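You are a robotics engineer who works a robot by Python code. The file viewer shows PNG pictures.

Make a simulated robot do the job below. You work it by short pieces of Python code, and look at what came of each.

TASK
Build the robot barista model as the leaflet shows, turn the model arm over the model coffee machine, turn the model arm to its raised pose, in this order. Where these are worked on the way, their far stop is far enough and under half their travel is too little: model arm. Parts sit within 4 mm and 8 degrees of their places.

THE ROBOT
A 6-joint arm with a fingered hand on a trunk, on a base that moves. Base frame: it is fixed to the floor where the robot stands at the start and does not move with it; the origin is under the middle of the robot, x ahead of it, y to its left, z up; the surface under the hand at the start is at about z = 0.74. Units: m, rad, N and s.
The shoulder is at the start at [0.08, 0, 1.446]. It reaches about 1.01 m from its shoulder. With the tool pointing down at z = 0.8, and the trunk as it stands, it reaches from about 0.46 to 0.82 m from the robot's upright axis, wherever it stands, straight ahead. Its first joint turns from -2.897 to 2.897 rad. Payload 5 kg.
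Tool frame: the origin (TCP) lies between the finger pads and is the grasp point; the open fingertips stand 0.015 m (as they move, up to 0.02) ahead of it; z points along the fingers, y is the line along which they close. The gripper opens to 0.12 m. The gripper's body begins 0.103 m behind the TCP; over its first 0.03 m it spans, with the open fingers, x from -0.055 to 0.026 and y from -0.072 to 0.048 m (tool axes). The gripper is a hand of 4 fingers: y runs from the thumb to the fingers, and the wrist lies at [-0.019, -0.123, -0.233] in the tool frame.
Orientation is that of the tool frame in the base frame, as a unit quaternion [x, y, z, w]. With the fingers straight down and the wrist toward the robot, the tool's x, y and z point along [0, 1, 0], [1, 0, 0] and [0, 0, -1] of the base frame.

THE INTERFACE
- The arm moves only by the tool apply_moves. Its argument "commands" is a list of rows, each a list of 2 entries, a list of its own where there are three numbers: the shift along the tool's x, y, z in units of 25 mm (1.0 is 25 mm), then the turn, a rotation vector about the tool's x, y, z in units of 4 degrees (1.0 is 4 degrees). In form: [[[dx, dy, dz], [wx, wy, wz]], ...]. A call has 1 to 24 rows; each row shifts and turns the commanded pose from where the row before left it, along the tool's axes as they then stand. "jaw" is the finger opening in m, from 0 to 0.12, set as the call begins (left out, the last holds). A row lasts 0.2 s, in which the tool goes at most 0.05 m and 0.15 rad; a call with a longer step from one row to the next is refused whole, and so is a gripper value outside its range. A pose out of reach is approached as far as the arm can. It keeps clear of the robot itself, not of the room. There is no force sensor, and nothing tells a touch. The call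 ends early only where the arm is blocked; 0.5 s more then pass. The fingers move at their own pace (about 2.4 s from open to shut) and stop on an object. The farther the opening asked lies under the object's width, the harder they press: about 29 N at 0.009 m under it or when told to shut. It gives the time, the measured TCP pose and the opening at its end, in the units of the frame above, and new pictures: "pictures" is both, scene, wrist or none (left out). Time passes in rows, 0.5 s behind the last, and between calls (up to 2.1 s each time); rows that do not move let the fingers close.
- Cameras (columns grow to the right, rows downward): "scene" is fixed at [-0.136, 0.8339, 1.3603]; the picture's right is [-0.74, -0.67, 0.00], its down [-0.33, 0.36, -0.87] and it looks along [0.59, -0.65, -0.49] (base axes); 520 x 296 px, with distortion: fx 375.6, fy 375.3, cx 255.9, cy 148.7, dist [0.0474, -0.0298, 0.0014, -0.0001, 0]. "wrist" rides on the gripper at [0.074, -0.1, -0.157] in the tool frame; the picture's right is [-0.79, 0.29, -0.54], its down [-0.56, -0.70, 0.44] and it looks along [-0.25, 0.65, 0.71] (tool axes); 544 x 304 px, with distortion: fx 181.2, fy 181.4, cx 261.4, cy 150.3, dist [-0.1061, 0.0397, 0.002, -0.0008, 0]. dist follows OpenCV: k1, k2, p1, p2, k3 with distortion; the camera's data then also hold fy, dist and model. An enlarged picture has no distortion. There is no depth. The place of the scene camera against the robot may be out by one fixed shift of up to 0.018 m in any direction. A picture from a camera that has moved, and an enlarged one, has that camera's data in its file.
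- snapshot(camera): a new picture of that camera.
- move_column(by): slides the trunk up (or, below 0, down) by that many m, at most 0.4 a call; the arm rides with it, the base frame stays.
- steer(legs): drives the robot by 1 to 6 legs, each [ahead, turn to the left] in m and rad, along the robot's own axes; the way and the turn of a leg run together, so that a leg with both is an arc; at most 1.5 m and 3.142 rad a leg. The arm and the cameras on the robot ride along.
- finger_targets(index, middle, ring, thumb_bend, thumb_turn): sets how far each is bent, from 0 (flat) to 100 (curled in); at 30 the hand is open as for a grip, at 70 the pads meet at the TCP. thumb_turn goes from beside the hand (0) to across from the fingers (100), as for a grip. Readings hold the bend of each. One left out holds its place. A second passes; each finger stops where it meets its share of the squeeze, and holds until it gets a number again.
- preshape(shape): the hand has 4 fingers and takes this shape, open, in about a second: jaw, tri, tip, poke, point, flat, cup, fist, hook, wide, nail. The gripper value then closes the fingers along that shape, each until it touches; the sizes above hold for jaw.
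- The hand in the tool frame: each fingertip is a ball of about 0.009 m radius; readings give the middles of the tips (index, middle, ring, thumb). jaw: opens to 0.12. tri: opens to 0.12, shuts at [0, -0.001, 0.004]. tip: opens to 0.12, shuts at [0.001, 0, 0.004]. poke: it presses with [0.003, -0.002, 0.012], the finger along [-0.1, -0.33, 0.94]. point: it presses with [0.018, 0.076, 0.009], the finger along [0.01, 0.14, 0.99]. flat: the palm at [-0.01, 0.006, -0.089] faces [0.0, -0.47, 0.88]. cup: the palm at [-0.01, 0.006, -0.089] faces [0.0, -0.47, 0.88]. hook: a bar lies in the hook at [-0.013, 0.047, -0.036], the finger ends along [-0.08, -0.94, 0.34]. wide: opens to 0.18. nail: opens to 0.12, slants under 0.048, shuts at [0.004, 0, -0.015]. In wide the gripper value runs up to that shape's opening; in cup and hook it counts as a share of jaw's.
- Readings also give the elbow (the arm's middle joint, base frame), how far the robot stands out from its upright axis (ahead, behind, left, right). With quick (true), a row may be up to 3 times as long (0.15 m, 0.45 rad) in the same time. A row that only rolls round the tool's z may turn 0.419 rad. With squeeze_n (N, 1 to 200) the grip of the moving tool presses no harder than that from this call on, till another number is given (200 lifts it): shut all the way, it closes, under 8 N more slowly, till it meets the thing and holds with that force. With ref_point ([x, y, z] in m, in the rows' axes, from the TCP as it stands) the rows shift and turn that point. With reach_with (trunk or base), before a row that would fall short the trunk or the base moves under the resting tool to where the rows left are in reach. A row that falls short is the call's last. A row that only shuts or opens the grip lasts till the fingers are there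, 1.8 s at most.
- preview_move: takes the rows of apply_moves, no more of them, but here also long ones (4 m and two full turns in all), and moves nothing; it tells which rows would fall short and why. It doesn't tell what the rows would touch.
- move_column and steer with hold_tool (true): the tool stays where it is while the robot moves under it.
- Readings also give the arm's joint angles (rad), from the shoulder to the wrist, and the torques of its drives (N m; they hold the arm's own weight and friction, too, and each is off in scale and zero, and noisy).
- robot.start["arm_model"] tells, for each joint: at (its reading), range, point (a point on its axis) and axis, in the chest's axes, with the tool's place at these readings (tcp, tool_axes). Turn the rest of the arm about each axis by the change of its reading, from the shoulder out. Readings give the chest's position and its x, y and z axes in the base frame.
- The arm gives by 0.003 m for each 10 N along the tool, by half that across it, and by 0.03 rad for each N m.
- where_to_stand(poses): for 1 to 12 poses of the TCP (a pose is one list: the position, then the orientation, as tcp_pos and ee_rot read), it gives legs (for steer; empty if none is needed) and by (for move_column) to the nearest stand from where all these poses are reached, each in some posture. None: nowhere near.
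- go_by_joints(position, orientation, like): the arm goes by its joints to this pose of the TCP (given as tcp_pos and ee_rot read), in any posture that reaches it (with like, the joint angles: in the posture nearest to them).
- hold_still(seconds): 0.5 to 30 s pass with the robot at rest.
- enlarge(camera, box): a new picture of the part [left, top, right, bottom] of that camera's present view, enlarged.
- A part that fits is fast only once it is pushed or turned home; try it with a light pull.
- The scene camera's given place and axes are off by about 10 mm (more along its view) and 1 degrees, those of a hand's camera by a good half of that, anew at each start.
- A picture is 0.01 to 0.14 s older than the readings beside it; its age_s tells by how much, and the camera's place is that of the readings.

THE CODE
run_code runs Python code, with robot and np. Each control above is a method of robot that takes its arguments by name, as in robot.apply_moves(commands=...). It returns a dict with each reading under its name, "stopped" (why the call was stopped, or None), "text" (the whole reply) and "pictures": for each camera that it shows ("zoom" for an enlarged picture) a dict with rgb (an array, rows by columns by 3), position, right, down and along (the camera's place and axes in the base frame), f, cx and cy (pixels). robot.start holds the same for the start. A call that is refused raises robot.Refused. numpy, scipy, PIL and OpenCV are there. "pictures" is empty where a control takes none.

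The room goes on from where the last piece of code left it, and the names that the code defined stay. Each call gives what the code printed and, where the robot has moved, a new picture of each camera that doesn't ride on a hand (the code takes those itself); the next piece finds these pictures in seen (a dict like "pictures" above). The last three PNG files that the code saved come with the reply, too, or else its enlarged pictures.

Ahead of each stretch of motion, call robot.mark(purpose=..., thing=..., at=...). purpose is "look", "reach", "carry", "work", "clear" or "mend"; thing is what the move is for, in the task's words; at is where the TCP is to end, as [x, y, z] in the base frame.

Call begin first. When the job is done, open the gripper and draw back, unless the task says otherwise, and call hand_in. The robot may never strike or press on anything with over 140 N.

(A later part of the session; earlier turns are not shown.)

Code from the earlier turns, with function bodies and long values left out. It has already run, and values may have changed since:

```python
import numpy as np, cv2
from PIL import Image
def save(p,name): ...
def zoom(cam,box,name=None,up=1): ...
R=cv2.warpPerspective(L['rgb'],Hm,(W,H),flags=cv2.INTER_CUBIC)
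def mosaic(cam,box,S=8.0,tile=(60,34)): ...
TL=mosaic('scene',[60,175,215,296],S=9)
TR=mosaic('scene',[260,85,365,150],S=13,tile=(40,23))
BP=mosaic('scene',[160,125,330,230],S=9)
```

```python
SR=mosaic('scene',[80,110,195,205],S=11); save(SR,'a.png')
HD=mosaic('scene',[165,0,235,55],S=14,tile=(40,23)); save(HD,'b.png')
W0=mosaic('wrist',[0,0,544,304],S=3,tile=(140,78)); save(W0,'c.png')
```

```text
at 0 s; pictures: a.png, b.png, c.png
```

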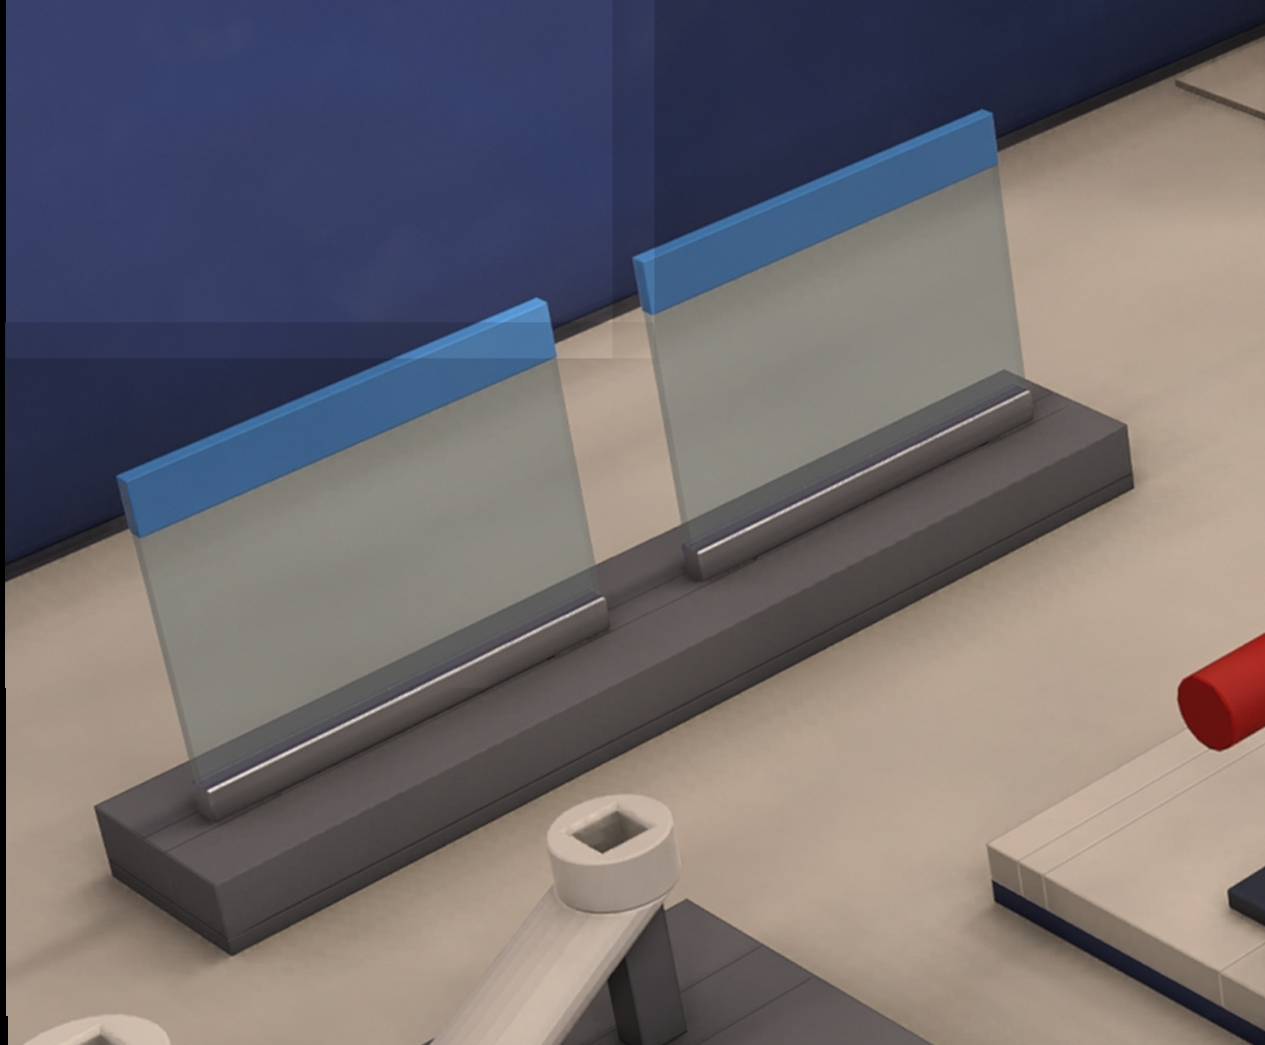

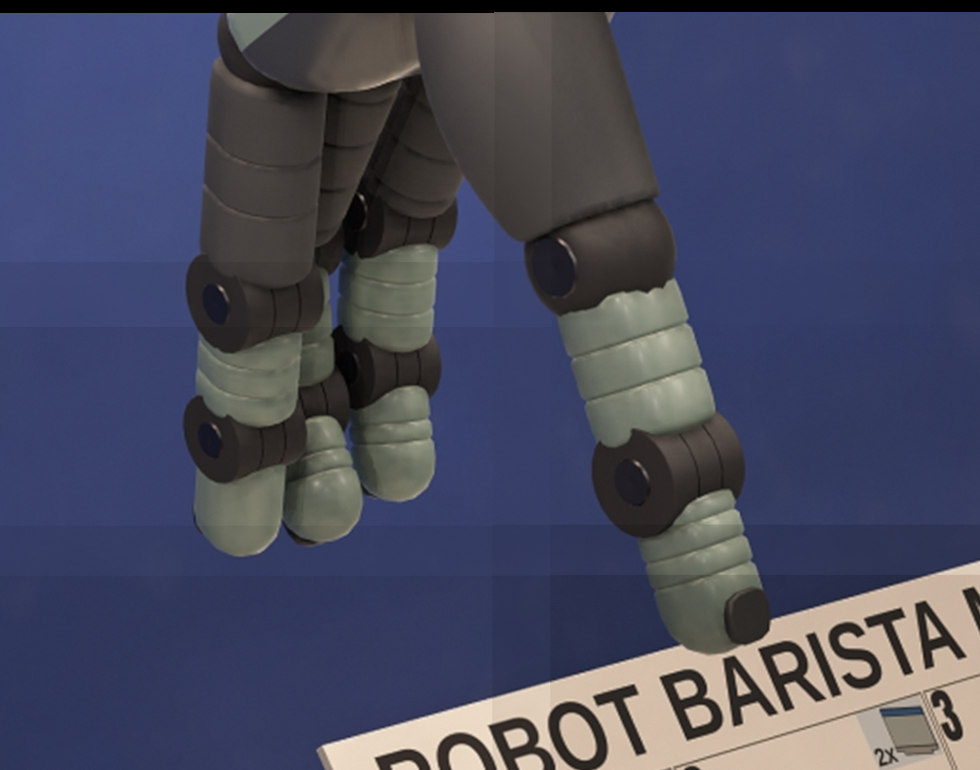

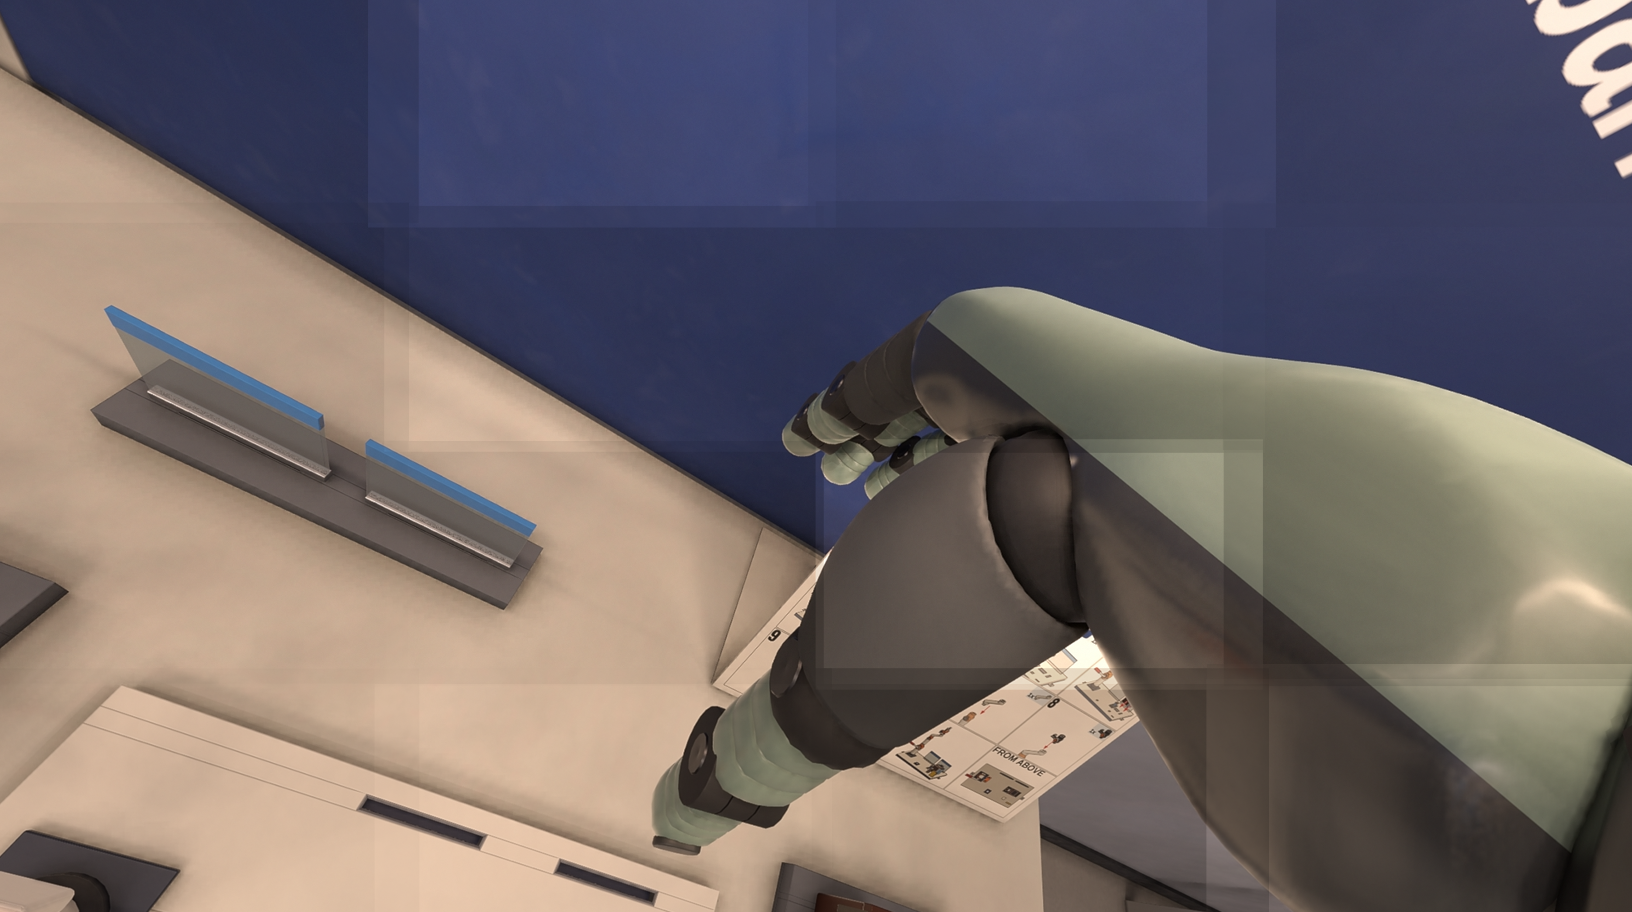

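```python
from scipy.spatial.transform import Rotation as Ro
from scipy.optimize import least_squares
np.set_printoptions(precision=4,suppress=True,linewidth=160)
def camR(p):
    M=np.stack([p['right'],p['down'],p['along']],1); U,_,Vt=np.linalg.svd(M); return U@Vt
def nrm(p,u,v): return np.array([(u-p['cx'])/p['f'],(v-p['cy'])/p['f'],1.0])
def hit0(p,u,v,z):
    d=camR(p)@nrm(p,u,v); o=p['position']; return o+d*(z-o[2])/d[2]
for n,p,pts,z in [('plate',BP,[(88,556),(936,68),(1439,245),(638,857)],0.76),('platebot',BP,[(94,601),(640,906),(1437,286)],0.74),
   ('TL',TL,[(74,521),(742,151),(1326,497),(648,1005)],0.76),('TR',TR,[(90,489),(857,742),(1219,474)],0.76),('SR',SR,[(94,806),(1005,370),(1127,425),(217,884)],0.76)]:
    print(n); 
    for u,v in pts: print('  ',hit0(p,u,v,z))
print(robot.start['text'])
print(robot.start['tcp_pos'],robot.start['ee_rot'])
```

```text
plate
   [0.6197 0.3543 0.76  ]
   [ 0.646  -0.0758  0.76  ]
   [ 0.4185 -0.0897  0.76  ]
   [0.3917 0.3407 0.76  ]
platebot
   [0.6234 0.352  0.74  ]
   [0.394  0.3385 0.74  ]
   [ 0.4207 -0.0945  0.74  ]
TL
   [0.6423 0.6283 0.76  ]
   [0.6556 0.4187 0.76  ]
   [0.4072 0.4036 0.76  ]
   [0.3931 0.614  0.76  ]
TR
   [ 0.6926 -0.1461  0.76  ]
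   [ 0.4424 -0.1622  0.76  ]
   [ 0.4552 -0.3742  0.76  ]
SR
   [0.8041 0.4975 0.76  ]
   [0.8233 0.1966 0.76  ]
   [0.7678 0.1933 0.76  ]
   [0.7484 0.4934 0.76  ]
clock: 0.0
tcp_pos: [0.7046, 0.1194, 1.1133]
ee_rot: [0.707, 0.707, -0.001, 0.0]
opening: 0.1196
shape: jaw
bend: [30.0, 30.0, 30.0, 30.0, 97.0]
fingertips: [[0.008, 0.0682, 0.0044], [-0.0138, 0.0691, 0.0044], [-0.0351, 0.0697, 0.0001], [0.0006, -0.069, 0.0019]]
joint angles: [-0.197, 0.571, 0.0, 1.826, -0.12, -1.759, 0.134]
joint torques: [-1.27, 26.91, -0.3, 6.39, -0.13, 1.15, 0.07]
elbow: [0.3286, 0.0473, 1.126]
trunk travel left (down, up): [-0.725, 0.115]
robot x, y, heading: [-0.0008, 0.0019, 0.0]
stands out: [0.797, 0.296, 0.338, 0.338]
chest position: [0.0013, -0.0007, 1.4453]
chest axes: [[1.0, 0.0, -0.0001], [0.0, 1.0, 0.0], [0.0001, 0.0, 1.0]]
[0.7046, 0.1194, 1.1133] [0.707, 0.707, -0.001, 0.0]
at 0 s; pictures: none, as the robot has not moved
```

```python
from scipy.ndimage import map_coordinates, gaussian_filter
def edge(p,a,b,w=4,n=30,trim=0.08,sign=0,ret=False):
    if '_g' not in p: p['_g']=gaussian_filter(np.asarray(p['rgb']).astype(float),(0.8,0.8,0))
    G=p['_g']; a=np.array(a,float);b=np.array(b,float); d=(b-a)/np.linalg.norm(b-a); nn=np.array([-d[1],d[0]])
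    s=np.arange(-w,w+.01,0.25); P=[]
    for t in np.linspace(trim,1-trim,n):
        c=a+(b-a)*t
        prof=0
        for k in (-1,0,1):
            q=c[None]+s[:,None]*nn+k*d
            prof=prof+np.stack([map_coordinates(G[...,ch],[q[:,1],q[:,0]],order=1,mode='nearest') for ch in range(3)],1)
        g=np.gradient(prof,axis=0); m=np.linalg.norm(g,axis=1) if sign==0 else np.maximum(sign*g.sum(1),0)
        i=np.argmax(m); lo=max(i-5,0);hi=min(i+6,len(s)); ww=np.maximum(m[lo:hi]-0.6*m[i],0)
        if ww.sum()>0: P.append(c+nn*(s[lo:hi]@ww/ww.sum()))
    P=np.array(P); keep=np.ones(len(P),bool)
    for it in range(5):
        m=P[keep].mean(0); dd=np.linalg.svd(P[keep]-m)[2][0]; n2=np.array([-dd[1],dd[0]]); r=(P-m)@n2
        keep=np.abs(r)<max(2.5*1.48*np.median(np.abs(r)),0.25)
    A=m+dd*((a-m)@dd);B=m+dd*((b-m)@dd)
    return (A,B,r[keep].std(),keep.sum())
def isect(l1,l2):
    h=lambda l:np.cross([*l[0],1],[*l[1],1]); x=np.cross(h(l1),h(l2)); return x[:2]/x[2]
def quad(p,pts,w=4,**k):
    ls=[edge(p,pts[i],pts[(i+1)%4],w,**k) for i in range(4)]
    return np.array([isect(ls[i-1],ls[i]) for i in range(4)]),[round(l[2],2) for l in ls]
lines={'u':[(BP,(640,857),(1439,245)),(BP,(640,906),(1437,286)),(BP,(520,323),(936,68)),(TL,(648,1005),(1326,497)),(TL,(662,1070),(1332,561)),(SR,(217,884),(1127,425)),(SR,(232,955),(1134,488)),(TR,(857,742),(1219,474)),(TR,(850,815),(1212,541))],
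'v':[(BP,(94,601),(640,906)),(BP,(88,556),(638,857)),(BP,(936,68),(1439,245)),(TL,(74,521),(648,1005)),(TL,(93,585),(662,1070)),(TL,(742,151),(1326,497)),(TR,(90,557),(850,815)),(TR,(90,489),(857,742))],
'z':[(SR,(133,540),(190,760)),(SR,(997,168),(1023,372)),(SR,(645,318),(683,520)),(SR,(556,362),(597,570)),(TR,(1055,265),(1035,460)),(TR,(959,307),(946,445)),(TR,(729,236),(719,410)),(TR,(831,230),(817,405)),(TR,(598,160),(587,355)),(BP,(373,440),(381,540)),(BP,(502,370),(513,525))]}
LN=[]
for k,ls in lines.items():
    for p,a,b in ls:
        A,B,sd,n=edge(p,a,b,w=4); 
        nn=np.cross(nrm(p,*A),nrm(p,*B)); nn/=np.linalg.norm(nn); ln=np.linalg.norm(A-B)/p['f']
        LN.append((k,nn,ln,sd)); print(k,a,A.round(1),B.round(1),round(sd,2),n)
R0=camR(BP)
def res(x):
    Rc=Ro.from_rotvec([x[0],x[1],0]).as_matrix()@R0; th=x[2]
    D={'v':np.array([np.cos(th),np.sin(th),0]),'u':np.array([np.sin(th),-np.cos(th),0]),'z':np.array([0,0,1.])}
    return [ (Rc@nn)@D[k]*ln*3380 for k,nn,ln,sd in LN]
s=least_squares(res,[0,0,0.06],loss='soft_l1',f_scale=0.3); print(np.degrees(s.x)); print(np.round(s.fun,2))
```

```text
u (640, 857) [639.3 856. ] [1438.7  244.7] 0.11 30
u (640, 906) [640.2 906.3] [1436.7  285.6] 0.08 30
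u (520, 323) [521.6 325.5] [933.1  63.4] 1.68 30
u (648, 1005) [ 647.4 1004.2] [1326.8  498.1] 0.27 30
u (662, 1070) [ 663.2 1071.5] [1332.4  561.5] 0.11 29
u (217, 884) [217.4 884.9] [1127.2  425.4] 0.23 30
u (232, 955) [232.4 955.8] [1134.1  488.1] 0.11 30
u (857, 742) [857.4 742.5] [1219.2  474.3] 0.15 30
u (850, 815) [850.8 816. ] [1211.7  540.6] 0.11 30
v (94, 601) [ 93.4 602. ] [639.8 906.4] 0.08 27
v (88, 556) [ 87.8 556.4] [637.7 857.5] 0.26 29
v (936, 68) [936.4  67. ] [1439.5  243.6] 0.08 30
v (74, 521) [ 74.5 520.4] [ 647.8 1005.2] 1.03 30
v (93, 585) [ 93.2 584.8] [ 661.2 1070.9] 0.09 30
v (742, 151) [742.4 150.4] [1326.4  496.3] 0.05 30
v (90, 557) [ 89.8 557.7] [849.4 816.7] 0.12 28
v (90, 489) [ 89.6 490.1] [856.6 743.1] 0.42 30
z (133, 540) [133.2 540. ] [188.8 760.3] 0.07 30
z (997, 168) [997.9 167.9] [1023.9  371.9] 0.08 30
z (645, 318) [644.2 318.1] [680.4 520.5] 0.12 30
z (556, 362) [556.8 361.8] [596.3 570.1] 0.11 30
z (1055, 265) [1055.7  265.1] [1033.7  459.8] 0.12 30
z (959, 307) [958.2 306.9] [944.2 444.8] 0.09 29
z (729, 236) [729.4 236. ] [717.1 409.9] 0.31 30
z (831, 230) [831.7 230.1] [816.5 405. ] 0.1 28
z (598, 160) [598.1 160. ] [587.3 355. ] 0.56 30
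z (373, 440) [372.7 440. ] [381.9 539.9] 0.12 28
z (502, 370) [502.2 370. ] [511.3 525.1] 0.17 29
[ 0.3387 -0.1493  3.2891]
[ 0.52  0.21 15.02  0.35 -0.44 -0.17 -0.55 -0.3   0.04 -0.    0.31  0.01  1.45  0.09 -0.46  0.1  -0.63  0.27  0.29 -0.01  0.24  0.03 -0.15 -0.78 -0.19 -0.96
 -0.08  1.27]
at 0 s; pictures: none, as the robot has not moved
```

```python
Rz=lambda a:Ro.from_rotvec([0,0,a]).as_matrix()
RM=Rz(-s.x[2])@Ro.from_rotvec([s.x[0],s.x[1],0]).as_matrix()@R0   # scene camera axes in model frame M
CM=np.array([0,0,620.3])  # mm; table z=0
def hitM(p,u,v,z):
    d=RM@nrm(p,u,v); return CM+d*(z-CM[2])/d[2]
def projM(p,X):
    c=(np.atleast_2d(X)-CM)@RM; return np.stack([c[:,0]/c[:,2]*p['f']+p['cx'],c[:,1]/c[:,2]*p['f']+p['cy']],1)
def height(p,bot,zb,top):
    B=hitM(p,*bot,zb); d=RM@nrm(p,*top); t=((B-CM)[:2]@d[:2])/(d[:2]@d[:2]); T=CM+d*t; return B,T
e_ft=edge(BP,(640,857),(1439,245)); e_fb=edge(BP,(640,906),(1437,286)); e_lt=edge(BP,(88,556),(638,857)); e_lb=edge(BP,(94,601),(640,906)); e_rt=edge(BP,(936,68),(1439,245))
print(height(BP,isect(e_fb,e_lb),0,isect(e_ft,e_lt)))
for e in (e_fb,e_lb): print([hitM(BP,*q,0) for q in e[:2]])
for z in (17,18):
  for e in (e_ft,e_lt,e_rt): print(z,[hitM(BP,*q,z) for q in e[:2]])
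print(height(TL,(663,1072),0,(647.5,1004.5)),height(TL,(1332.4,561.5),0,(1326.6,497)))
print(height(TR,(850,816.5),0,(857,743)),height(TR,(1211.7,540.6),0,(1219.2,474.3)))
print(height(SR,(232.4,955.8),0,(217.4,884.9)),height(SR,(1134.1,488.1),0,(1127.2,425.4)))
```

```text
(array([ 501.1854, -519.9637,    0.    ]), array([ 501.187 , -519.9622,   17.3592]))
[array([ 501.1854, -520.076 ,    0.    ]), array([ 501.3019, -949.3011,    0.    ])]
[array([ 731.0452, -519.963 ,    0.    ]), array([ 501.2567, -519.9637,    0.    ])]
17 [array([ 501.486 , -520.9727,   17.    ]), array([ 501.7729, -949.0044,   17.    ])]
17 [array([ 731.2278, -520.4225,   17.    ]), array([ 501.4063, -520.2719,   17.    ])]
17 [array([ 730.3546, -949.8494,   17.    ]), array([ 501.9507, -949.8403,   17.    ])]
18 [array([ 500.6548, -520.1092,   18.    ]), array([ 500.9412, -947.4314,   18.    ])]
18 [array([ 730.0158, -519.5599,   18.    ]), array([ 500.5752, -519.4095,   18.    ])]
18 [array([ 729.144 , -948.2749,   18.    ]), array([ 501.1187, -948.2659,   18.    ])]
(array([ 516.3607, -245.7292,    0.    ]), array([ 516.297 , -245.8629,   21.5943])) (array([ 516.2986, -454.8364,    0.    ]), array([ 516.3   , -454.8349,   22.2595]))
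(array([  516.4638, -1013.3824,     0.    ]), array([  516.4855, -1013.3713,    21.7546])) (array([  516.4562, -1222.8697,     0.    ]), array([  516.804 , -1222.7227,    21.1251]))
(array([ 863.22 , -385.612,    0.   ]), array([ 862.9391, -386.2396,   21.5351])) (array([ 862.8737, -684.2941,    0.    ]), array([ 862.8058, -684.3797,   21.556 ]))
at 0 s; pictures: none, as the robot has not moved
```

```python
CM=np.array([-616.1,734.65,620.3])*1.0013
from PIL import ImageDraw
def rect(p,X0,X1,Y0,Y1,z,k=6,name=None,grid=10,proj=None):
    # image up = +X, image right = -Y
    proj=proj or projM
    W=int((Y1-Y0)*k);H=int((X1-X0)*k)
    c=np.array([[X1,Y1,z],[X1,Y0,z],[X0,Y0,z],[X0,Y1,z]],float)
    Hm=cv2.getPerspectiveTransform(np.float32(proj(p,c)),np.float32([[0,0],[W,0],[W,H],[0,H]]))
    im=cv2.warpPerspective(np.asarray(p['rgb']).astype(np.uint8),Hm,(W,H),flags=cv2.INTER_CUBIC)
    if name:
        I=Image.fromarray(im); d=ImageDraw.Draw(I)
        for X in np.arange(np.ceil(X0/grid)*grid,X1,grid):
            y=(X1-X)*k; d.text((2,y-5),'%d'%X,fill=(255,255,0))
            for Y in np.arange(np.ceil(Y0/grid)*grid,Y1,grid):
                x=(Y1-Y)*k; d.line([x-2,y,x+2,y],fill=(0,255,0)); d.line([x,y-2,x,y+2],fill=(0,255,0))
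        for Y in np.arange(np.ceil(Y0/grid)*grid,Y1,grid): d.text(((Y1-Y)*k-8,2),'%d'%Y,fill=(255,255,0))
        I.save(name)
    return im
ZP=17.5
holes={'slotR':[(733,207),(876,123),(892,130),(749,215)],'tank':[(1037,178),(1058,164),(1137,193),(1116,208)],'mach':[(945,245),(1016,200),(1078,223),(1005,270)],
'drip':[(872,283),(912,257),(992,289),(952,316)],'carton':[(1132,305),(1163,285),(1204,301),(1173,322)],'sign':[(1281,262),(1323,232),(1342,239),(1301,270)],'card':[(907,487),(938,465),(977,483),(945,506)]}
for k,pts in holes.items():
    q,sd=quad(BP,pts,w=3,trim=0.2); Q=np.array([hitM(BP,*a,ZP) for a in q]); print(k,Q.mean(0).round(2),'X',Q[:,0].round(1),'Y',Q[:,1].round(1),sd)
print([hitM(BP,*a,ZP) for a in [(633,267),(650,274)]])
rect(BP,-120,120,-220,220,ZP,k=3.5,name='a.png',grid=20)
rect(TL,-110,160,270,500,22,k=5,name='b.png')
rect(TR,-110,160,-500,-270,22,k=5,name='c.png');
```

```text
slotR [  98.96 -120.13   17.5 ] X [103.5 103.4  94.5  94.4] Y [ -77.7 -162.  -162.1  -78.7] [np.float64(0.04), np.float64(0.04), np.float64(0.04), np.float64(0.1)]
tank [  10.91 -172.14   17.5 ] X [28.9 29.  -7.5 -6.8] Y [-165.3 -179.  -179.1 -165.1] [np.float64(0.07), np.float64(0.04), np.float64(0.14), np.float64(0.04)]
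mach [  11.02 -125.22   17.5 ] X [25.1 25.  -3.  -3. ] Y [-103.2 -147.1 -147.2 -103.4] [np.float64(0.04), np.float64(0.06), np.float64(0.05), np.float64(0.06)]
drip [ 10.89 -78.33  17.5 ] X [28.8 29.  -7.1 -7.1] Y [-66.5 -90.3 -90.2 -66.4] [np.float64(0.04), np.float64(0.03), np.float64(0.03), np.float64(0.07)]
carton [ -61.01 -120.12   17.5 ] X [-52.1 -52.  -70.1 -69.8] Y [-111.  -129.2 -128.9 -111.3] [np.float64(0.05), np.float64(0.07), np.float64(0.06), np.float64(0.06)]
sign [ -80.88 -181.95   17.5 ] X [-76.5 -76.5 -85.2 -85.4] Y [-167.7 -195.9 -196.1 -168.2] [np.float64(0.04), np.float64(0.05), np.float64(0.08), np.float64(0.1)]
card [-68.97  19.38  17.5 ] X [-61.  -61.1 -77.  -76.8] Y [27.6 11.4 11.4 27.1] [np.float64(0.04), np.float64(0.05), np.float64(0.09), np.float64(0.06)]
[array([102.0593, -22.8394,  17.5   ]), array([ 93.9828, -22.8956,  17.5   ])]
at 0 s; pictures: a.png, b.png, c.png
```

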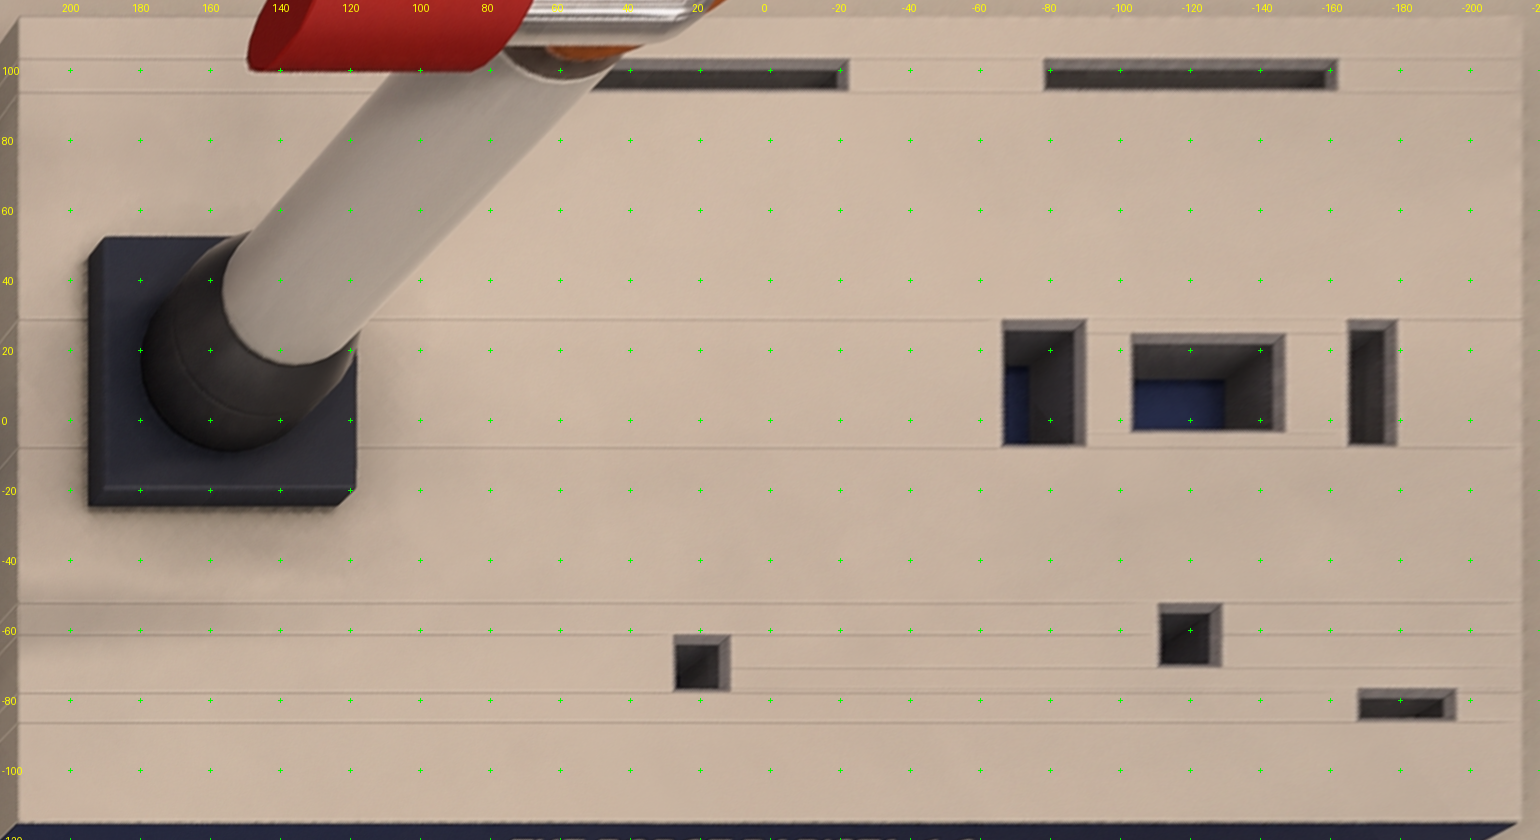

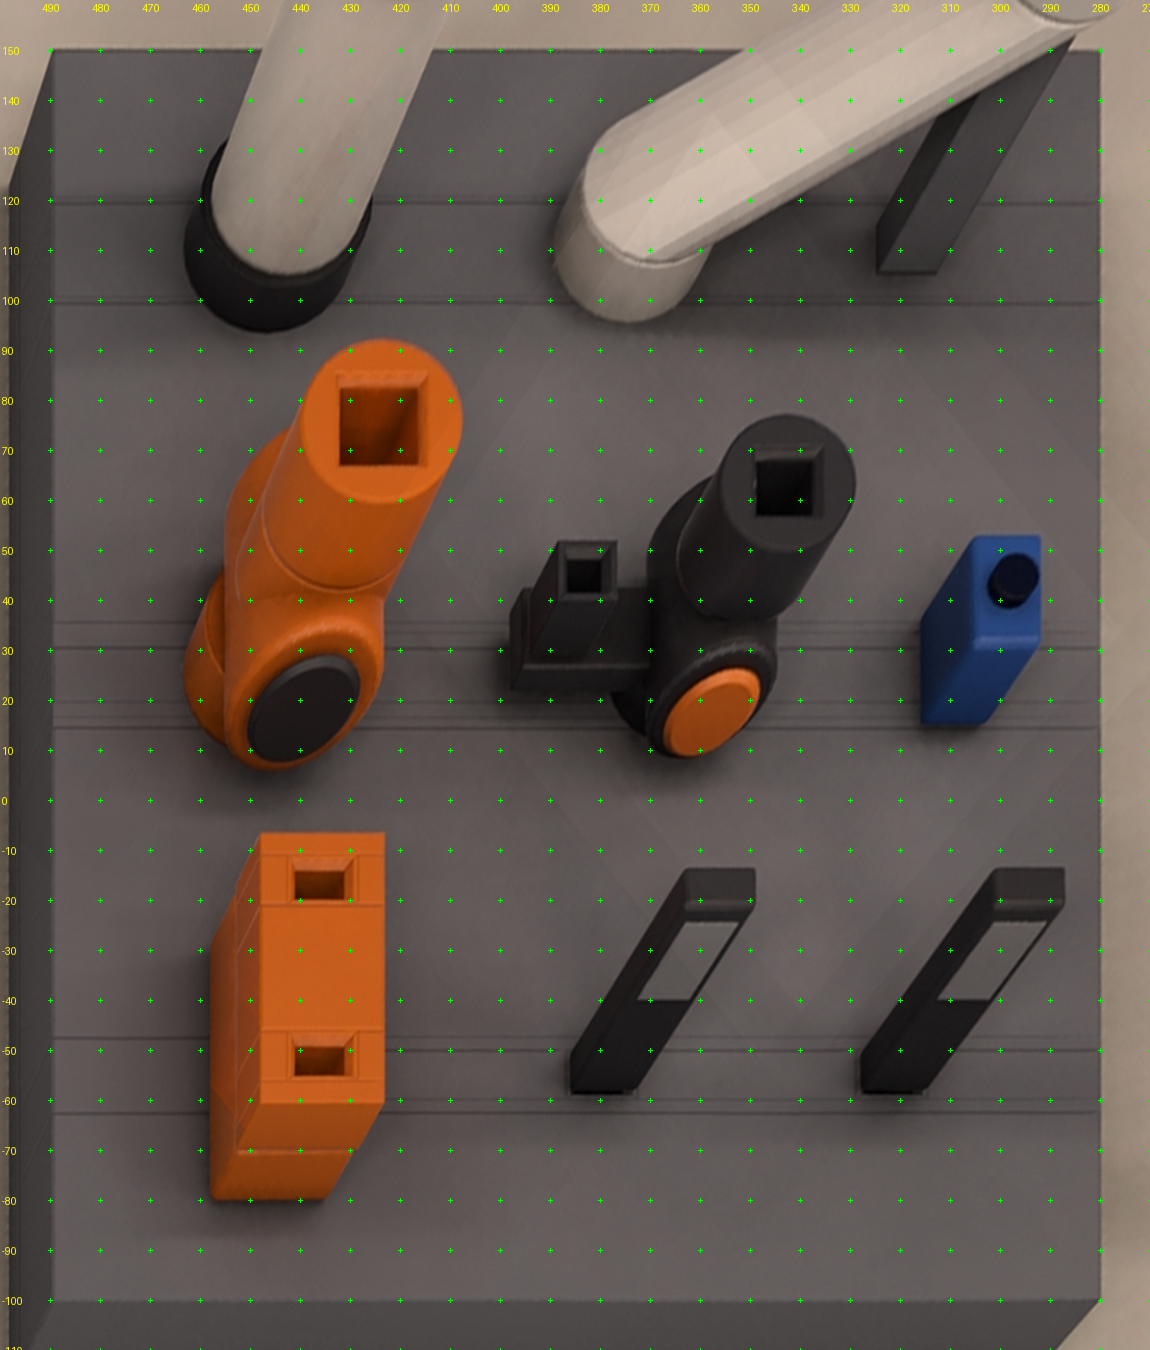

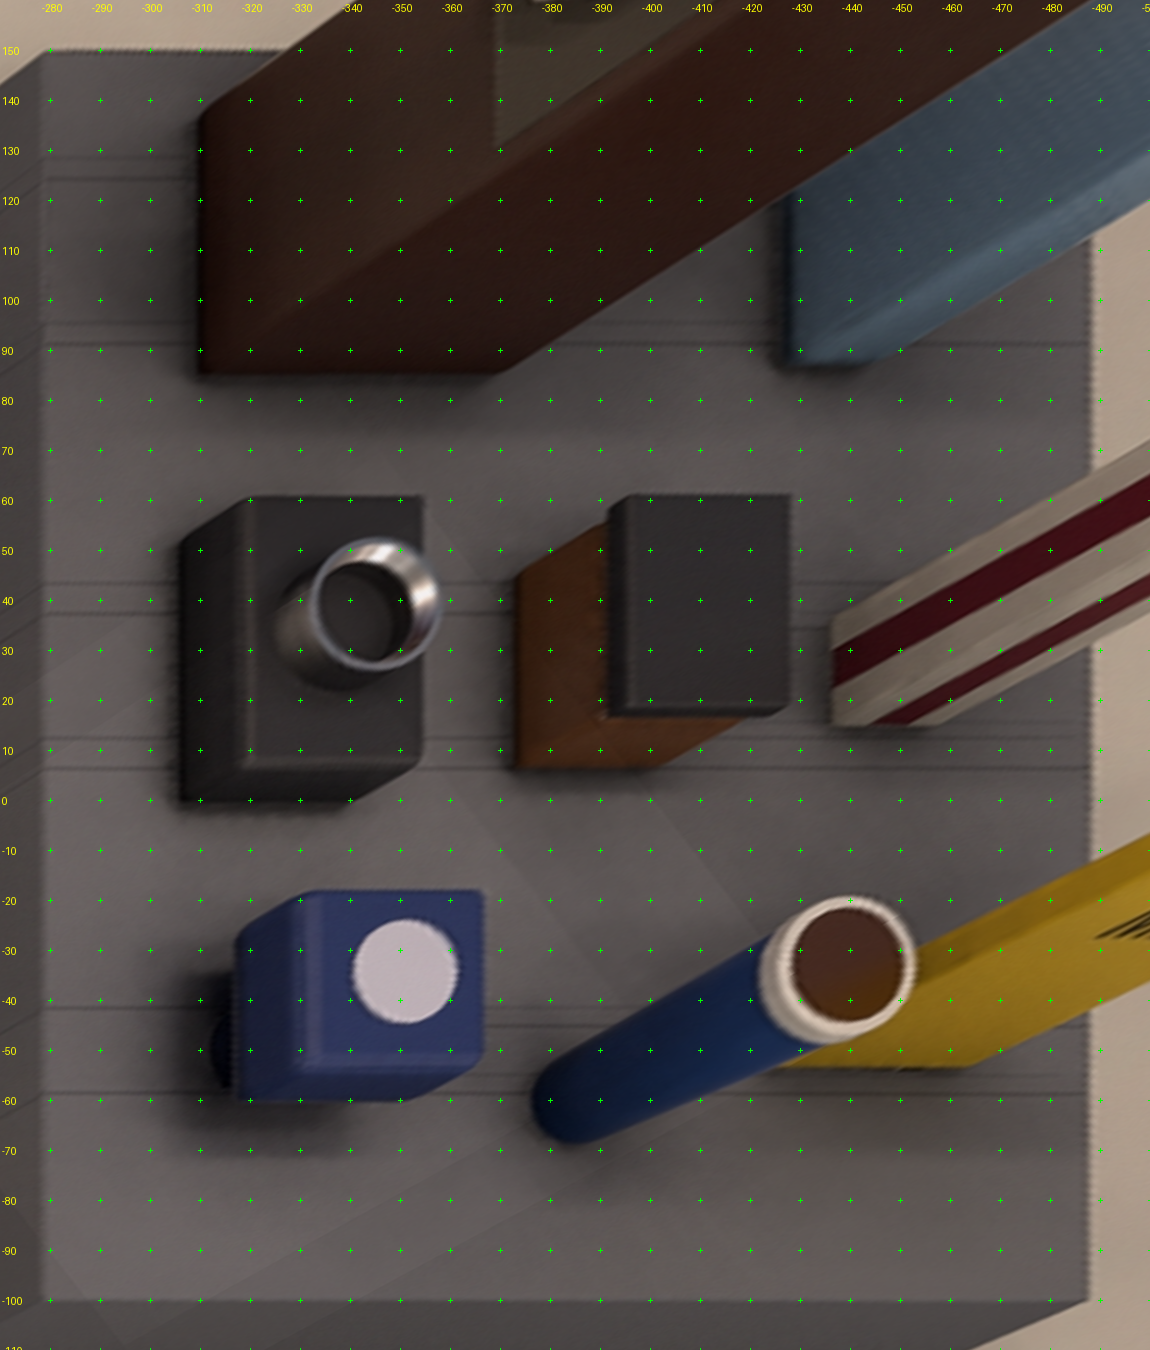

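```python
def hitX(p,u,v,X):
    d=RM@nrm(p,u,v); return CM+d*(X-CM[0])/d[0]
def topface(p,pts,Xc,fit=True,w=3):
    q=quad(p,pts,w=w,trim=0.2)[0] if fit else np.array(pts,float)
    zs=np.linspace(0,400,4001); 
    f=lambda z:np.array([hitM(p,*a,z) for a in q])
    x0=f(0)[:,0].mean();x1=f(100)[:,0].mean(); z=(Xc-x0)/(x1-x0)*100; Q=f(z)
    return 'z %.1f  Yc %.1f  X %s Y %s'%(z,Q[:,1].mean(),Q[:,0].round(1),Q[:,1].round(1))
print('mach',topface(TR,[(190,221),(316,160),(470,204),(346,269)],110))
print('machhole',topface(TR,[(297,204),(340,184),(412,205),(369,226)],110,False))
print('tank',topface(TR,[(425,123),(463,103),(607,143),(570,164)],110,False))
print('drip',topface(TR,[(427,523),(496,482),(655,533),(587,579)],25,False))
print('hopper',topface(TR,[(572,436),(631,400),(754,437),(694,474)],25,False))
print('carton',topface(TR,[(729,233),(768,212),(832,228),(792,251)],25,False))
print('card',topface(TR,[(688,585),(758,542),(867,575),(798,624)],-50,False))
print('sign',topface(TR,[(958,304),(1033,256),(1057,263),(981,311)],-50,False))
print('cup',topface(TR,[(882,468),(930,448),(979,468),(930,488)],-60,False))
print('ring',topface(TR,[(494,513),(541,493),(589,513),(541,534)],25,False))
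print('upper',topface(TL,[(199,293),(263,254),(299,281),(235,321)],110))
print('elbow',topface(TL,[(412,513),(470,473),(507,503),(449,544)],25))
print('fore',topface(TL,[(649,96),(688,76),(716,93),(677,116)],110))
print('wrist',topface(TL,[(717,369),(756,348),(783,364),(744,389)],25,False))
print('wristcam',topface(TL,[(628,471),(664,450),(694,468),(658,491)],25,False))
print('cam',topface(TL,[(879,317),(917,294),(967,326),(929,350)],25,False))
print('palm',topface(TL,[(563,704),(649,646),(785,745),(698,807)],-55))
print('f1',topface(TL,[(863,520),(906,498),(924,511),(882,537)],-55,False))
print('f2',topface(TL,[(1046,402),(1086,379),(1105,389),(1065,415)],-55,False))
print('SR',[hitM(SR,*a,22) for a in [(94,806),(1005,370),(1127,425),(217,884)]])
print('scr1',topface(SR,[(117,476),(538,297),(548,303),(127,483)],275,False))
print('scr2',topface(SR,[(632,257),(984,109),(993,113),(642,263)],275,False))
print([hitM(SR,*a,22) for a in [(215,821),(609,629),(701,581),(1033,418),(199,808),(686,571)]])
print('colbase',[hitM(BP,*a,ZP) for a in [(286,608),(455,697),(619,585)]])
print('sock',topface(BP,[(377,152),(421,130),(461,147),(417,170)],11))
```

```text
mach z 97.9  Yc -337.9  X [136.8 136.8  83.5  82.9] Y [-307.5 -368.6 -368.4 -307.2]
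machhole z 96.5  Yc -349.9  X [123.2 122.2  96.9  97.7] Y [-340.2 -360.3 -359.7 -339.2]
tank z 92.5  Yc -434.2  X [135.8 136.1  84.3  83.8] Y [-424.5 -445.4 -443.9 -423. ]
drip z 30.1  Yc -321.7  X [51.9 51.5 -1.4 -2. ] Y [-305.3 -339.7 -339.  -302.9]
hopper z 35.3  Yc -385.4  X [45.6 45.6  4.2  4.7] Y [-369.7 -401.6 -401.2 -369.1]
carton z 79.3  Yc -444.8  X [35.9 35.2 14.3 14.6] Y [-434.3 -455.3 -456.  -433.7]
card z 36.8  Yc -321.6  X [-32.3 -33.5 -67.  -67.2] Y [-304.7 -339.3 -339.7 -302.7]
sign z 83.6  Yc -441.1  X [-46.2 -46.2 -54.  -53.6] Y [-419.3 -463.3 -462.8 -418.8]
cup z 50.0  Yc -384.8  X [-49.6 -53.6 -70.6 -66.3] Y [-376.6 -396.3 -393.  -373.2]
ring z 35.0  Yc -321.5  X [35.4 32.2 14.6 17.8] Y [-313.5 -332.5 -329.8 -310.3]
upper z 91.1  Yc 446.2  X [117.7 118.6 101.8 101.8] Y [455.  436.8 437.8 455.1]
elbow z 65.3  Yc 446.3  X [31.9 33.2 17.8 17.2] Y [454.1 437.5 439.  454.5]
fore z 80.7  Yc 319.6  X [116.2 116.2 104.1 103.5] Y [326.  313.1 313.2 326.1]
wrist z 55.4  Yc 363.4  X [31.2 30.4 19.4 19. ] Y [369.2 357.6 357.2 369.7]
wristcam z 41.3  Yc 393.6  X [31.3 30.9 19.  18.8] Y [399.1 388.4 387.8 398.9]
cam z 36.9  Yc 309.7  X [36.1 35.9 14.  14. ] Y [315.9 302.9 303.5 316.5]
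palm z 44.1  Yc 446.7  X [-28.9 -29.  -81.  -81.1] Y [458.7 434.7 434.6 458.7]
f1 z 60.3  Yc 379.6  X [-50.1 -52.  -59.2 -58.6] Y [385.1 373.5 373.8 386.1]
f2 z 60.0  Yc 321.7  X [-50.8 -51.9 -58.8 -58.5] Y [327.9 315.5 315.1 328.3]
SR [array([303.0051, 349.6897,  22.    ]), array([302.2199,  50.5623,  22.    ]), array([246.66  ,  50.6833,  22.    ]), array([246.9583, 348.995 ,  22.    ])]
scr1 z 121.8  Yc 274.6  X [277.4 277.7 272.7 272.3] Y [334.4 214.3 214.7 334.8]
scr2 z 121.9  Yc 125.0  X [277.6 277.  272.8 272.5] Y [184.9  64.7  64.9 185.4]
[array([272.4102, 334.1096,  22.    ]), array([271.337 , 215.9157,  22.    ]), array([272.4745, 184.6478,  22.    ]), array([272.072 ,  65.2043,  22.    ]), array([280.9581, 333.435 ,  22.    ]), array([280.2738, 183.9323,  22.    ])]
colbase [array([ 46.131 , 195.3692,  17.5   ]), array([-25.3446, 194.9951,  17.5   ]), array([-25.1024, 123.8822,  17.5   ])]
sock z 171.1  Yc 159.2  X [19.1 19.1  2.9  2.9] Y [167.4 150.9 151.  167.4]
at 0 s; pictures: none, as the robot has not moved
```

```python
AM=robot.start['arm_model']
q_at=np.array(AM['at']);PT=np.array(AM['point']);AX=np.array(AM['axis']);RNG=np.array(AM['range'])
def fk(q,chest=np.array([0,0,1.4453]),allp=False):
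    Rc=np.eye(3);t=np.zeros(3);pts=[]
    for i in range(7):
        pts.append(Rc@PT[i]+t+chest)
        if i==2: continue
        a=AX[i]/np.linalg.norm(AX[i]); Ri=Ro.from_rotvec(a*(q[i]-q_at[i])).as_matrix()
        t=t+Rc@(PT[i]-Ri@PT[i]); Rc=Rc@Ri
    P=Rc@np.array(AM['tcp'])+t+chest; Rt=Rc@np.array(AM['tool_axes']).T
    return (P,Rt,np.array(pts)) if allp else (P,Rt)
idx=[0,1,3,4,5,6]
def ik(P,Rt,zc=1.4453,q0=None):
    q0=q_at if q0 is None else q0
    def f(x):
        q=np.zeros(7);q[idx]=x; p,r=fk(q,np.array([0,0,zc])); return np.r_[p-P,0.3*Ro.from_matrix(r@Rt.T).as_rotvec()]
    s=least_squares(f,np.clip(q0[idx],RNG[idx,0]+1e-3,RNG[idx,1]-1e-3),bounds=(RNG[idx,0],RNG[idx,1])); q=np.zeros(7);q[idx]=s.x
    return q,np.linalg.norm(s.fun)
YAW=s.x[2]; T0=BP['position']-Rz(YAW)@CM/1000
print(T0,np.degrees(YAW))
def m2b(X): return Rz(YAW)@np.array(X,float)/1000+T0
def b2m(P): return Rz(-YAW)@(np.array(P,float)-T0)*1000
RD=np.array([[0,1,0],[1,0,0],[0,0,-1.]]).T
def Rtool(yaw=0,pitch=0,roll=0):  # deg; yaw about z rel. to plate; pitch>0: fingers lean forward (tool y)
    return Rz(YAW+np.radians(yaw))@RD@Ro.from_rotvec([-np.radians(pitch),0,0]).as_matrix()@Ro.from_rotvec([0,np.radians(roll),0]).as_matrix()
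tests={'scr1':(275,275,110),'scr2':(275,125,110),'slotL':(99,19,105),'slotR':(99,-120,105),'mach':(110,-338,85),'tank':(110,-434,80),'sign':(-50,-441,70),'card':(-50,-322,33),'cardD':(-69,19,28),'signD':(-81,-182,65),'cartD':(-61,-120,60),'dripD':(11,-78,26),'upper':(110,446,80),'palm':(-55,446,35),'f2':(-55,321,50),'colD':(11,159,230),'top':(11,105,460)}
for zc in (1.54,1.445,1.37,1.30):
  print('chest',zc)
  for k,X in tests.items():
    q,e=ik(m2b(X),Rtool(),zc); pts=fk(q,np.array([0,0,zc]),True)[2]
    print('  %-6s err %.4f'%(k,e),q.round(2),'elbow',pts[3].round(2))
```

```text
[0.5221 0.1349 0.7392] 3.2890599672880474
chest 1.54
  scr1   err 0.0814 [-0.59  0.87  0.    0.21 -0.62 -0.5   0.99] elbow [0.36 0.19 1.31]
  scr2   err 0.0325 [-0.4   0.84  0.    0.21 -0.47 -0.44  0.71] elbow [0.38 0.13 1.3 ]
  slotL  err 0.0000 [-0.31  0.16  0.    1.32 -0.2  -0.87  0.33] elbow [0.18 0.03 1.14]
  slotR  err 0.0000 [ 0.01  0.13  0.    1.37  0.06 -0.85 -0.09] elbow [ 0.17 -0.    1.14]
  mach   err 0.0000 [ 0.46  0.36  0.    0.98  0.42 -0.81 -0.73] elbow [ 0.24 -0.08  1.17]
  tank   err 0.0000 [ 0.61  0.59  0.    0.56  0.6  -0.72 -1.04] elbow [ 0.29 -0.15  1.22]
  sign   err 0.0000 [ 0.85  0.21  0.    1.16  0.59 -1.01 -1.13] elbow [ 0.16 -0.09  1.15]
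  card   err 0.0000 [ 0.64  0.01  0.    1.29  0.54 -0.85 -0.97] elbow [ 0.11 -0.03  1.13]
  cardD  err 0.0000 [-0.46 -0.18  0.    1.47 -0.37 -0.71  0.61] elbow [ 0.05 -0.02  1.13]
  signD  err 0.0000 [ 0.3  -0.26  0.    1.65  0.3  -0.8  -0.5 ] elbow [0.02 0.02 1.14]
  cartD  err 0.0000 [ 0.06 -0.24  0.    1.62  0.1  -0.74 -0.17] elbow [0.02 0.   1.14]
  dripD  err 0.0000 [-0.09 -0.04  0.    1.32 -0.04 -0.64  0.06] elbow [0.1  0.   1.13]
  upper  err 0.0856 [-0.93  0.84  0.    0.21 -0.77 -0.63  1.39] elbow [0.28 0.26 1.3 ]
  palm   err 0.0464 [-1.14  0.74  0.    0.21 -0.84 -0.74  1.66] elbow [0.2  0.28 1.26]
  f2     err 0.0000 [-1.04  0.38  0.    0.84 -0.67 -0.94  1.32] elbow [0.17 0.16 1.18]
  colD   err 0.0000 [-0.69  0.11  0.    1.76 -0.38 -1.34  0.62] elbow [0.14 0.05 1.14]
  top    err 0.0000 [-0.58  0.34  0.    2.23 -0.33 -1.96  0.3 ] elbow [0.22 0.09 1.17]
chest 1.445
  scr1   err 0.0360 [-0.6   0.99  0.    0.21 -0.52 -0.63  0.87] elbow [0.38 0.2  1.25]
  scr2   err 0.0000 [-0.4   0.77  0.    0.63 -0.29 -0.8   0.48] elbow [0.37 0.12 1.18]
  slotL  err 0.0000 [-0.31  0.15  0.    1.62 -0.16 -1.14  0.27] elbow [0.17 0.03 1.05]
  slotR  err 0.0000 [ 0.01  0.12  0.    1.66  0.05 -1.13 -0.08] elbow [ 0.17 -0.    1.05]
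  mach   err 0.0000 [ 0.46  0.31  0.    1.34  0.34 -1.1  -0.59] elbow [ 0.22 -0.07  1.07]
  tank   err 0.0000 [ 0.61  0.46  0.    1.09  0.44 -1.06 -0.79] elbow [ 0.26 -0.12  1.1 ]
  sign   err 0.0000 [ 0.85  0.16  0.    1.5   0.52 -1.27 -0.96] elbow [ 0.15 -0.08  1.05]
  card   err 0.0000 [ 0.64 -0.05  0.    1.64  0.45 -1.11 -0.8 ] elbow [ 0.1  -0.01  1.04]
  cardD  err 0.0000 [-0.46 -0.24  0.    1.81 -0.29 -0.98  0.49] elbow [ 0.03 -0.03  1.04]
  signD  err 0.0000 [ 0.3  -0.29  0.    1.96  0.24 -1.06 -0.41] elbow [0.   0.02 1.04]
  cartD  err 0.0000 [ 0.06 -0.28  0.    1.93  0.08 -1.01 -0.13] elbow [0.01 0.   1.04]
  dripD  err 0.0000 [-0.09 -0.1   0.    1.67 -0.03 -0.93  0.04] elbow [ 0.08 -0.    1.04]
  upper  err 0.0383 [-0.94  0.95  0.    0.21 -0.69 -0.77  1.28] elbow [0.29 0.28 1.24]
  palm   err 0.0000 [-1.16  0.72  0.    0.49 -0.69 -1.01  1.42] elbow [0.2  0.27 1.16]
  f2     err 0.0000 [-1.04  0.29  0.    1.27 -0.56 -1.22  1.09] elbow [0.16 0.13 1.07]
  colD   err 0.0000 [-0.69  0.18  0.    1.96 -0.37 -1.59  0.52] elbow [0.17 0.07 1.05]
  top    err 0.0468 [-0.59  0.44  0.    2.29 -0.38 -2.01  0.24] elbow [0.25 0.12 1.09]
chest 1.37
  scr1   err 0.0078 [-0.6   1.08  0.    0.21 -0.46 -0.76  0.8 ] elbow [0.39 0.21 1.21]
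  scr2   err 0.0000 [-0.4   0.72  0.    0.95 -0.23 -1.06  0.39] elbow [0.35 0.12 1.09]
  slotL  err 0.0000 [-0.31  0.18  0.    1.8  -0.15 -1.35  0.23] elbow [0.19 0.03 0.98]
  slotR  err 0.0000 [ 0.01  0.15  0.    1.84  0.04 -1.35 -0.07] elbow [ 0.18 -0.    0.97]
  mach   err 0.0000 [ 0.46  0.32  0.    1.54  0.31 -1.3  -0.51] elbow [ 0.23 -0.07  1.  ]
  tank   err 0.0000 [ 0.61  0.46  0.    1.31  0.4  -1.26 -0.69] elbow [ 0.26 -0.12  1.02]
  sign   err 0.0000 [ 0.85  0.18  0.    1.7   0.5  -1.46 -0.85] elbow [ 0.15 -0.08  0.98]
  card   err 0.0000 [ 0.64 -0.04  0.    1.85  0.41 -1.31 -0.7 ] elbow [ 0.1  -0.01  0.96]
  cardD  err 0.0000 [-0.46 -0.24  0.    2.03 -0.26 -1.19  0.42] elbow [ 0.03 -0.03  0.97]
  signD  err 0.0000 [ 0.3  -0.27  0.    2.16  0.22 -1.28 -0.36] elbow [0.01 0.02 0.97]
  cartD  err 0.0000 [ 0.06 -0.26  0.    2.14  0.07 -1.23 -0.11] elbow [0.01 0.   0.97]
  dripD  err 0.0000 [-0.09 -0.1   0.    1.89 -0.02 -1.15  0.04] elbow [ 0.08 -0.    0.96]
  upper  err 0.0082 [-0.94  1.04  0.    0.21 -0.63 -0.9   1.2 ] elbow [0.3 0.3 1.2]
  palm   err 0.0000 [-1.16  0.6   0.    0.94 -0.6  -1.27  1.2 ] elbow [0.18 0.24 1.06]
  f2     err 0.0000 [-1.04  0.29  0.    1.49 -0.53 -1.41  0.97] elbow [0.16 0.13 0.99]
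  colD   err 0.0000 [-0.69  0.28  0.    2.07 -0.38 -1.79  0.45] elbow [0.2  0.1  0.99]
  top    err 0.0880 [-0.62  0.54  0.    2.3  -0.45 -2.01  0.18] elbow [0.28 0.14 1.04]
chest 1.3
  scr1   err 0.0000 [-0.6   0.99  0.    0.61 -0.37 -1.06  0.64] elbow [0.38 0.21 1.11]
  scr2   err 0.0000 [-0.4   0.73  0.    1.12 -0.22 -1.25  0.35] elbow [0.36 0.12 1.02]
  slotL  err 0.0000 [-0.31  0.25  0.    1.93 -0.15 -1.55  0.21] elbow [0.21 0.04 0.92]
  slotR  err 0.0000 [ 0.01  0.22  0.    1.97  0.04 -1.55 -0.06] elbow [ 0.21 -0.    0.91]
  mach   err 0.0000 [ 0.46  0.37  0.    1.68  0.3  -1.48 -0.46] elbow [ 0.24 -0.08  0.93]
  tank   err 0.0000 [ 0.61  0.49  0.    1.47  0.39 -1.44 -0.62] elbow [ 0.27 -0.13  0.96]
  sign   err 0.0000 [ 0.85  0.23  0.    1.84  0.49 -1.63 -0.76] elbow [ 0.17 -0.1   0.91]
  card   err 0.0000 [ 0.64 -0.    0.    2.02  0.4  -1.5  -0.62] elbow [ 0.11 -0.02  0.89]
  cardD  err 0.0000 [-0.46 -0.21  0.    2.21 -0.24 -1.4   0.37] elbow [ 0.04 -0.02  0.89]
  signD  err 0.0000 [ 0.3  -0.21  0.    2.33  0.21 -1.5  -0.31] elbow [0.03 0.01 0.89]
  cartD  err 0.0000 [ 0.06 -0.21  0.    2.31  0.07 -1.46 -0.1 ] elbow [0.03 0.   0.89]
  dripD  err 0.0000 [-0.09 -0.06  0.    2.07 -0.02 -1.36  0.03] elbow [0.09 0.   0.89]
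  upper  err 0.0000 [-0.94  0.94  0.    0.63 -0.53 -1.18  0.99] elbow [0.29 0.28 1.09]
  palm   err 0.0000 [-1.16  0.59  0.    1.16 -0.57 -1.45  1.08] elbow [0.18 0.24 0.98]
  f2     err 0.0000 [-1.04  0.32  0.    1.65 -0.53 -1.58  0.88] elbow [0.16 0.14 0.93]
  colD   err 0.0000 [-0.69  0.41  0.    2.14 -0.4  -1.97  0.37] elbow [0.23 0.13 0.94]
  top    err 0.1221 [-0.68  0.66  0.    2.27 -0.58 -2.01  0.11] elbow [0.3  0.18 1.  ]
at 0 s; pictures: none, as the robot has not moved
```

```python
st=robot.start
def pose(r): return np.array(r['tcp_pos']),Ro.from_quat(r['ee_rot']).as_matrix()
P_,R_=pose(st)
print('cam in tool',R_.T@(W0['position']-P_),'\n',R_.T@camR(W0))
def projB(p,X):
    c=(np.atleast_2d(X)-p['position'])@camR(p); return np.stack([c[:,0]/c[:,2]*p['f']+p['cx'],c[:,1]/c[:,2]*p['f']+p['cy']],1)
for X,uv in [((247,350,22),(91,410)),((303,50.5,22),(543,548)),((247,50.5,22),(504,607)),((115,215,17.5),(121,686)),((115,-215,17.5),(718,891)),((150,280,22),(67,592))]:
    print(X,projB(W0,m2b(X)).round(1),uv)
tips=np.array(st['fingertips'])
print(projB(W0,P_+tips@R_.T))
print(projM(HD,[b2m(x) for x in P_+tips@R_.T]))
a=zoom('wrist',[255,115,345,170],'a.png',2); b=zoom('wrist',[200,235,290,290],'b.png',2)
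print(projB(a,P_+tips@R_.T)*2,projB(b,P_+tips@R_.T)*2,a['f'],b['f'])
```

```text
cam in tool [ 0.0747 -0.1    -0.1571] 
 [[-0.7896 -0.5593 -0.2525]
 [ 0.2868 -0.7001  0.654 ]
 [-0.5425  0.444   0.7132]]
(247, 350, 22) [[104.8 385.3]] (91, 410)
(303, 50.5, 22) [[545.5 524.9]] (543, 548)
(247, 50.5, 22) [[511.5 578.2]] (504, 607)
(115, 215, 17.5) [[140.2 647.9]] (121, 686)
(115, -215, 17.5) [[719.3 856.5]] (718, 891)
(150, 280, 22) [[ 74.3 549.4]] (67, 592)
[[814.0618 431.1509]
 [851.6112 456.9702]
 [892.7686 477.677 ]
 [716.9454 773.0406]]
[[328.0957 510.7124]
 [405.3447 492.3974]
 [478.1382 454.8548]
 [800.0761 593.1527]]
[[ 219.6736  323.9931]
 [ 355.8213  417.6094]
 [ 505.051   492.6889]
 [-132.4536 1563.6264]] [[ 817.6886 -933.9937]
 [ 943.544  -847.4544]
 [1081.4925 -778.0506]
 [ 492.1808  211.9281]] 985.5 911.0
at 0 s; pictures: a.png, b.png
```

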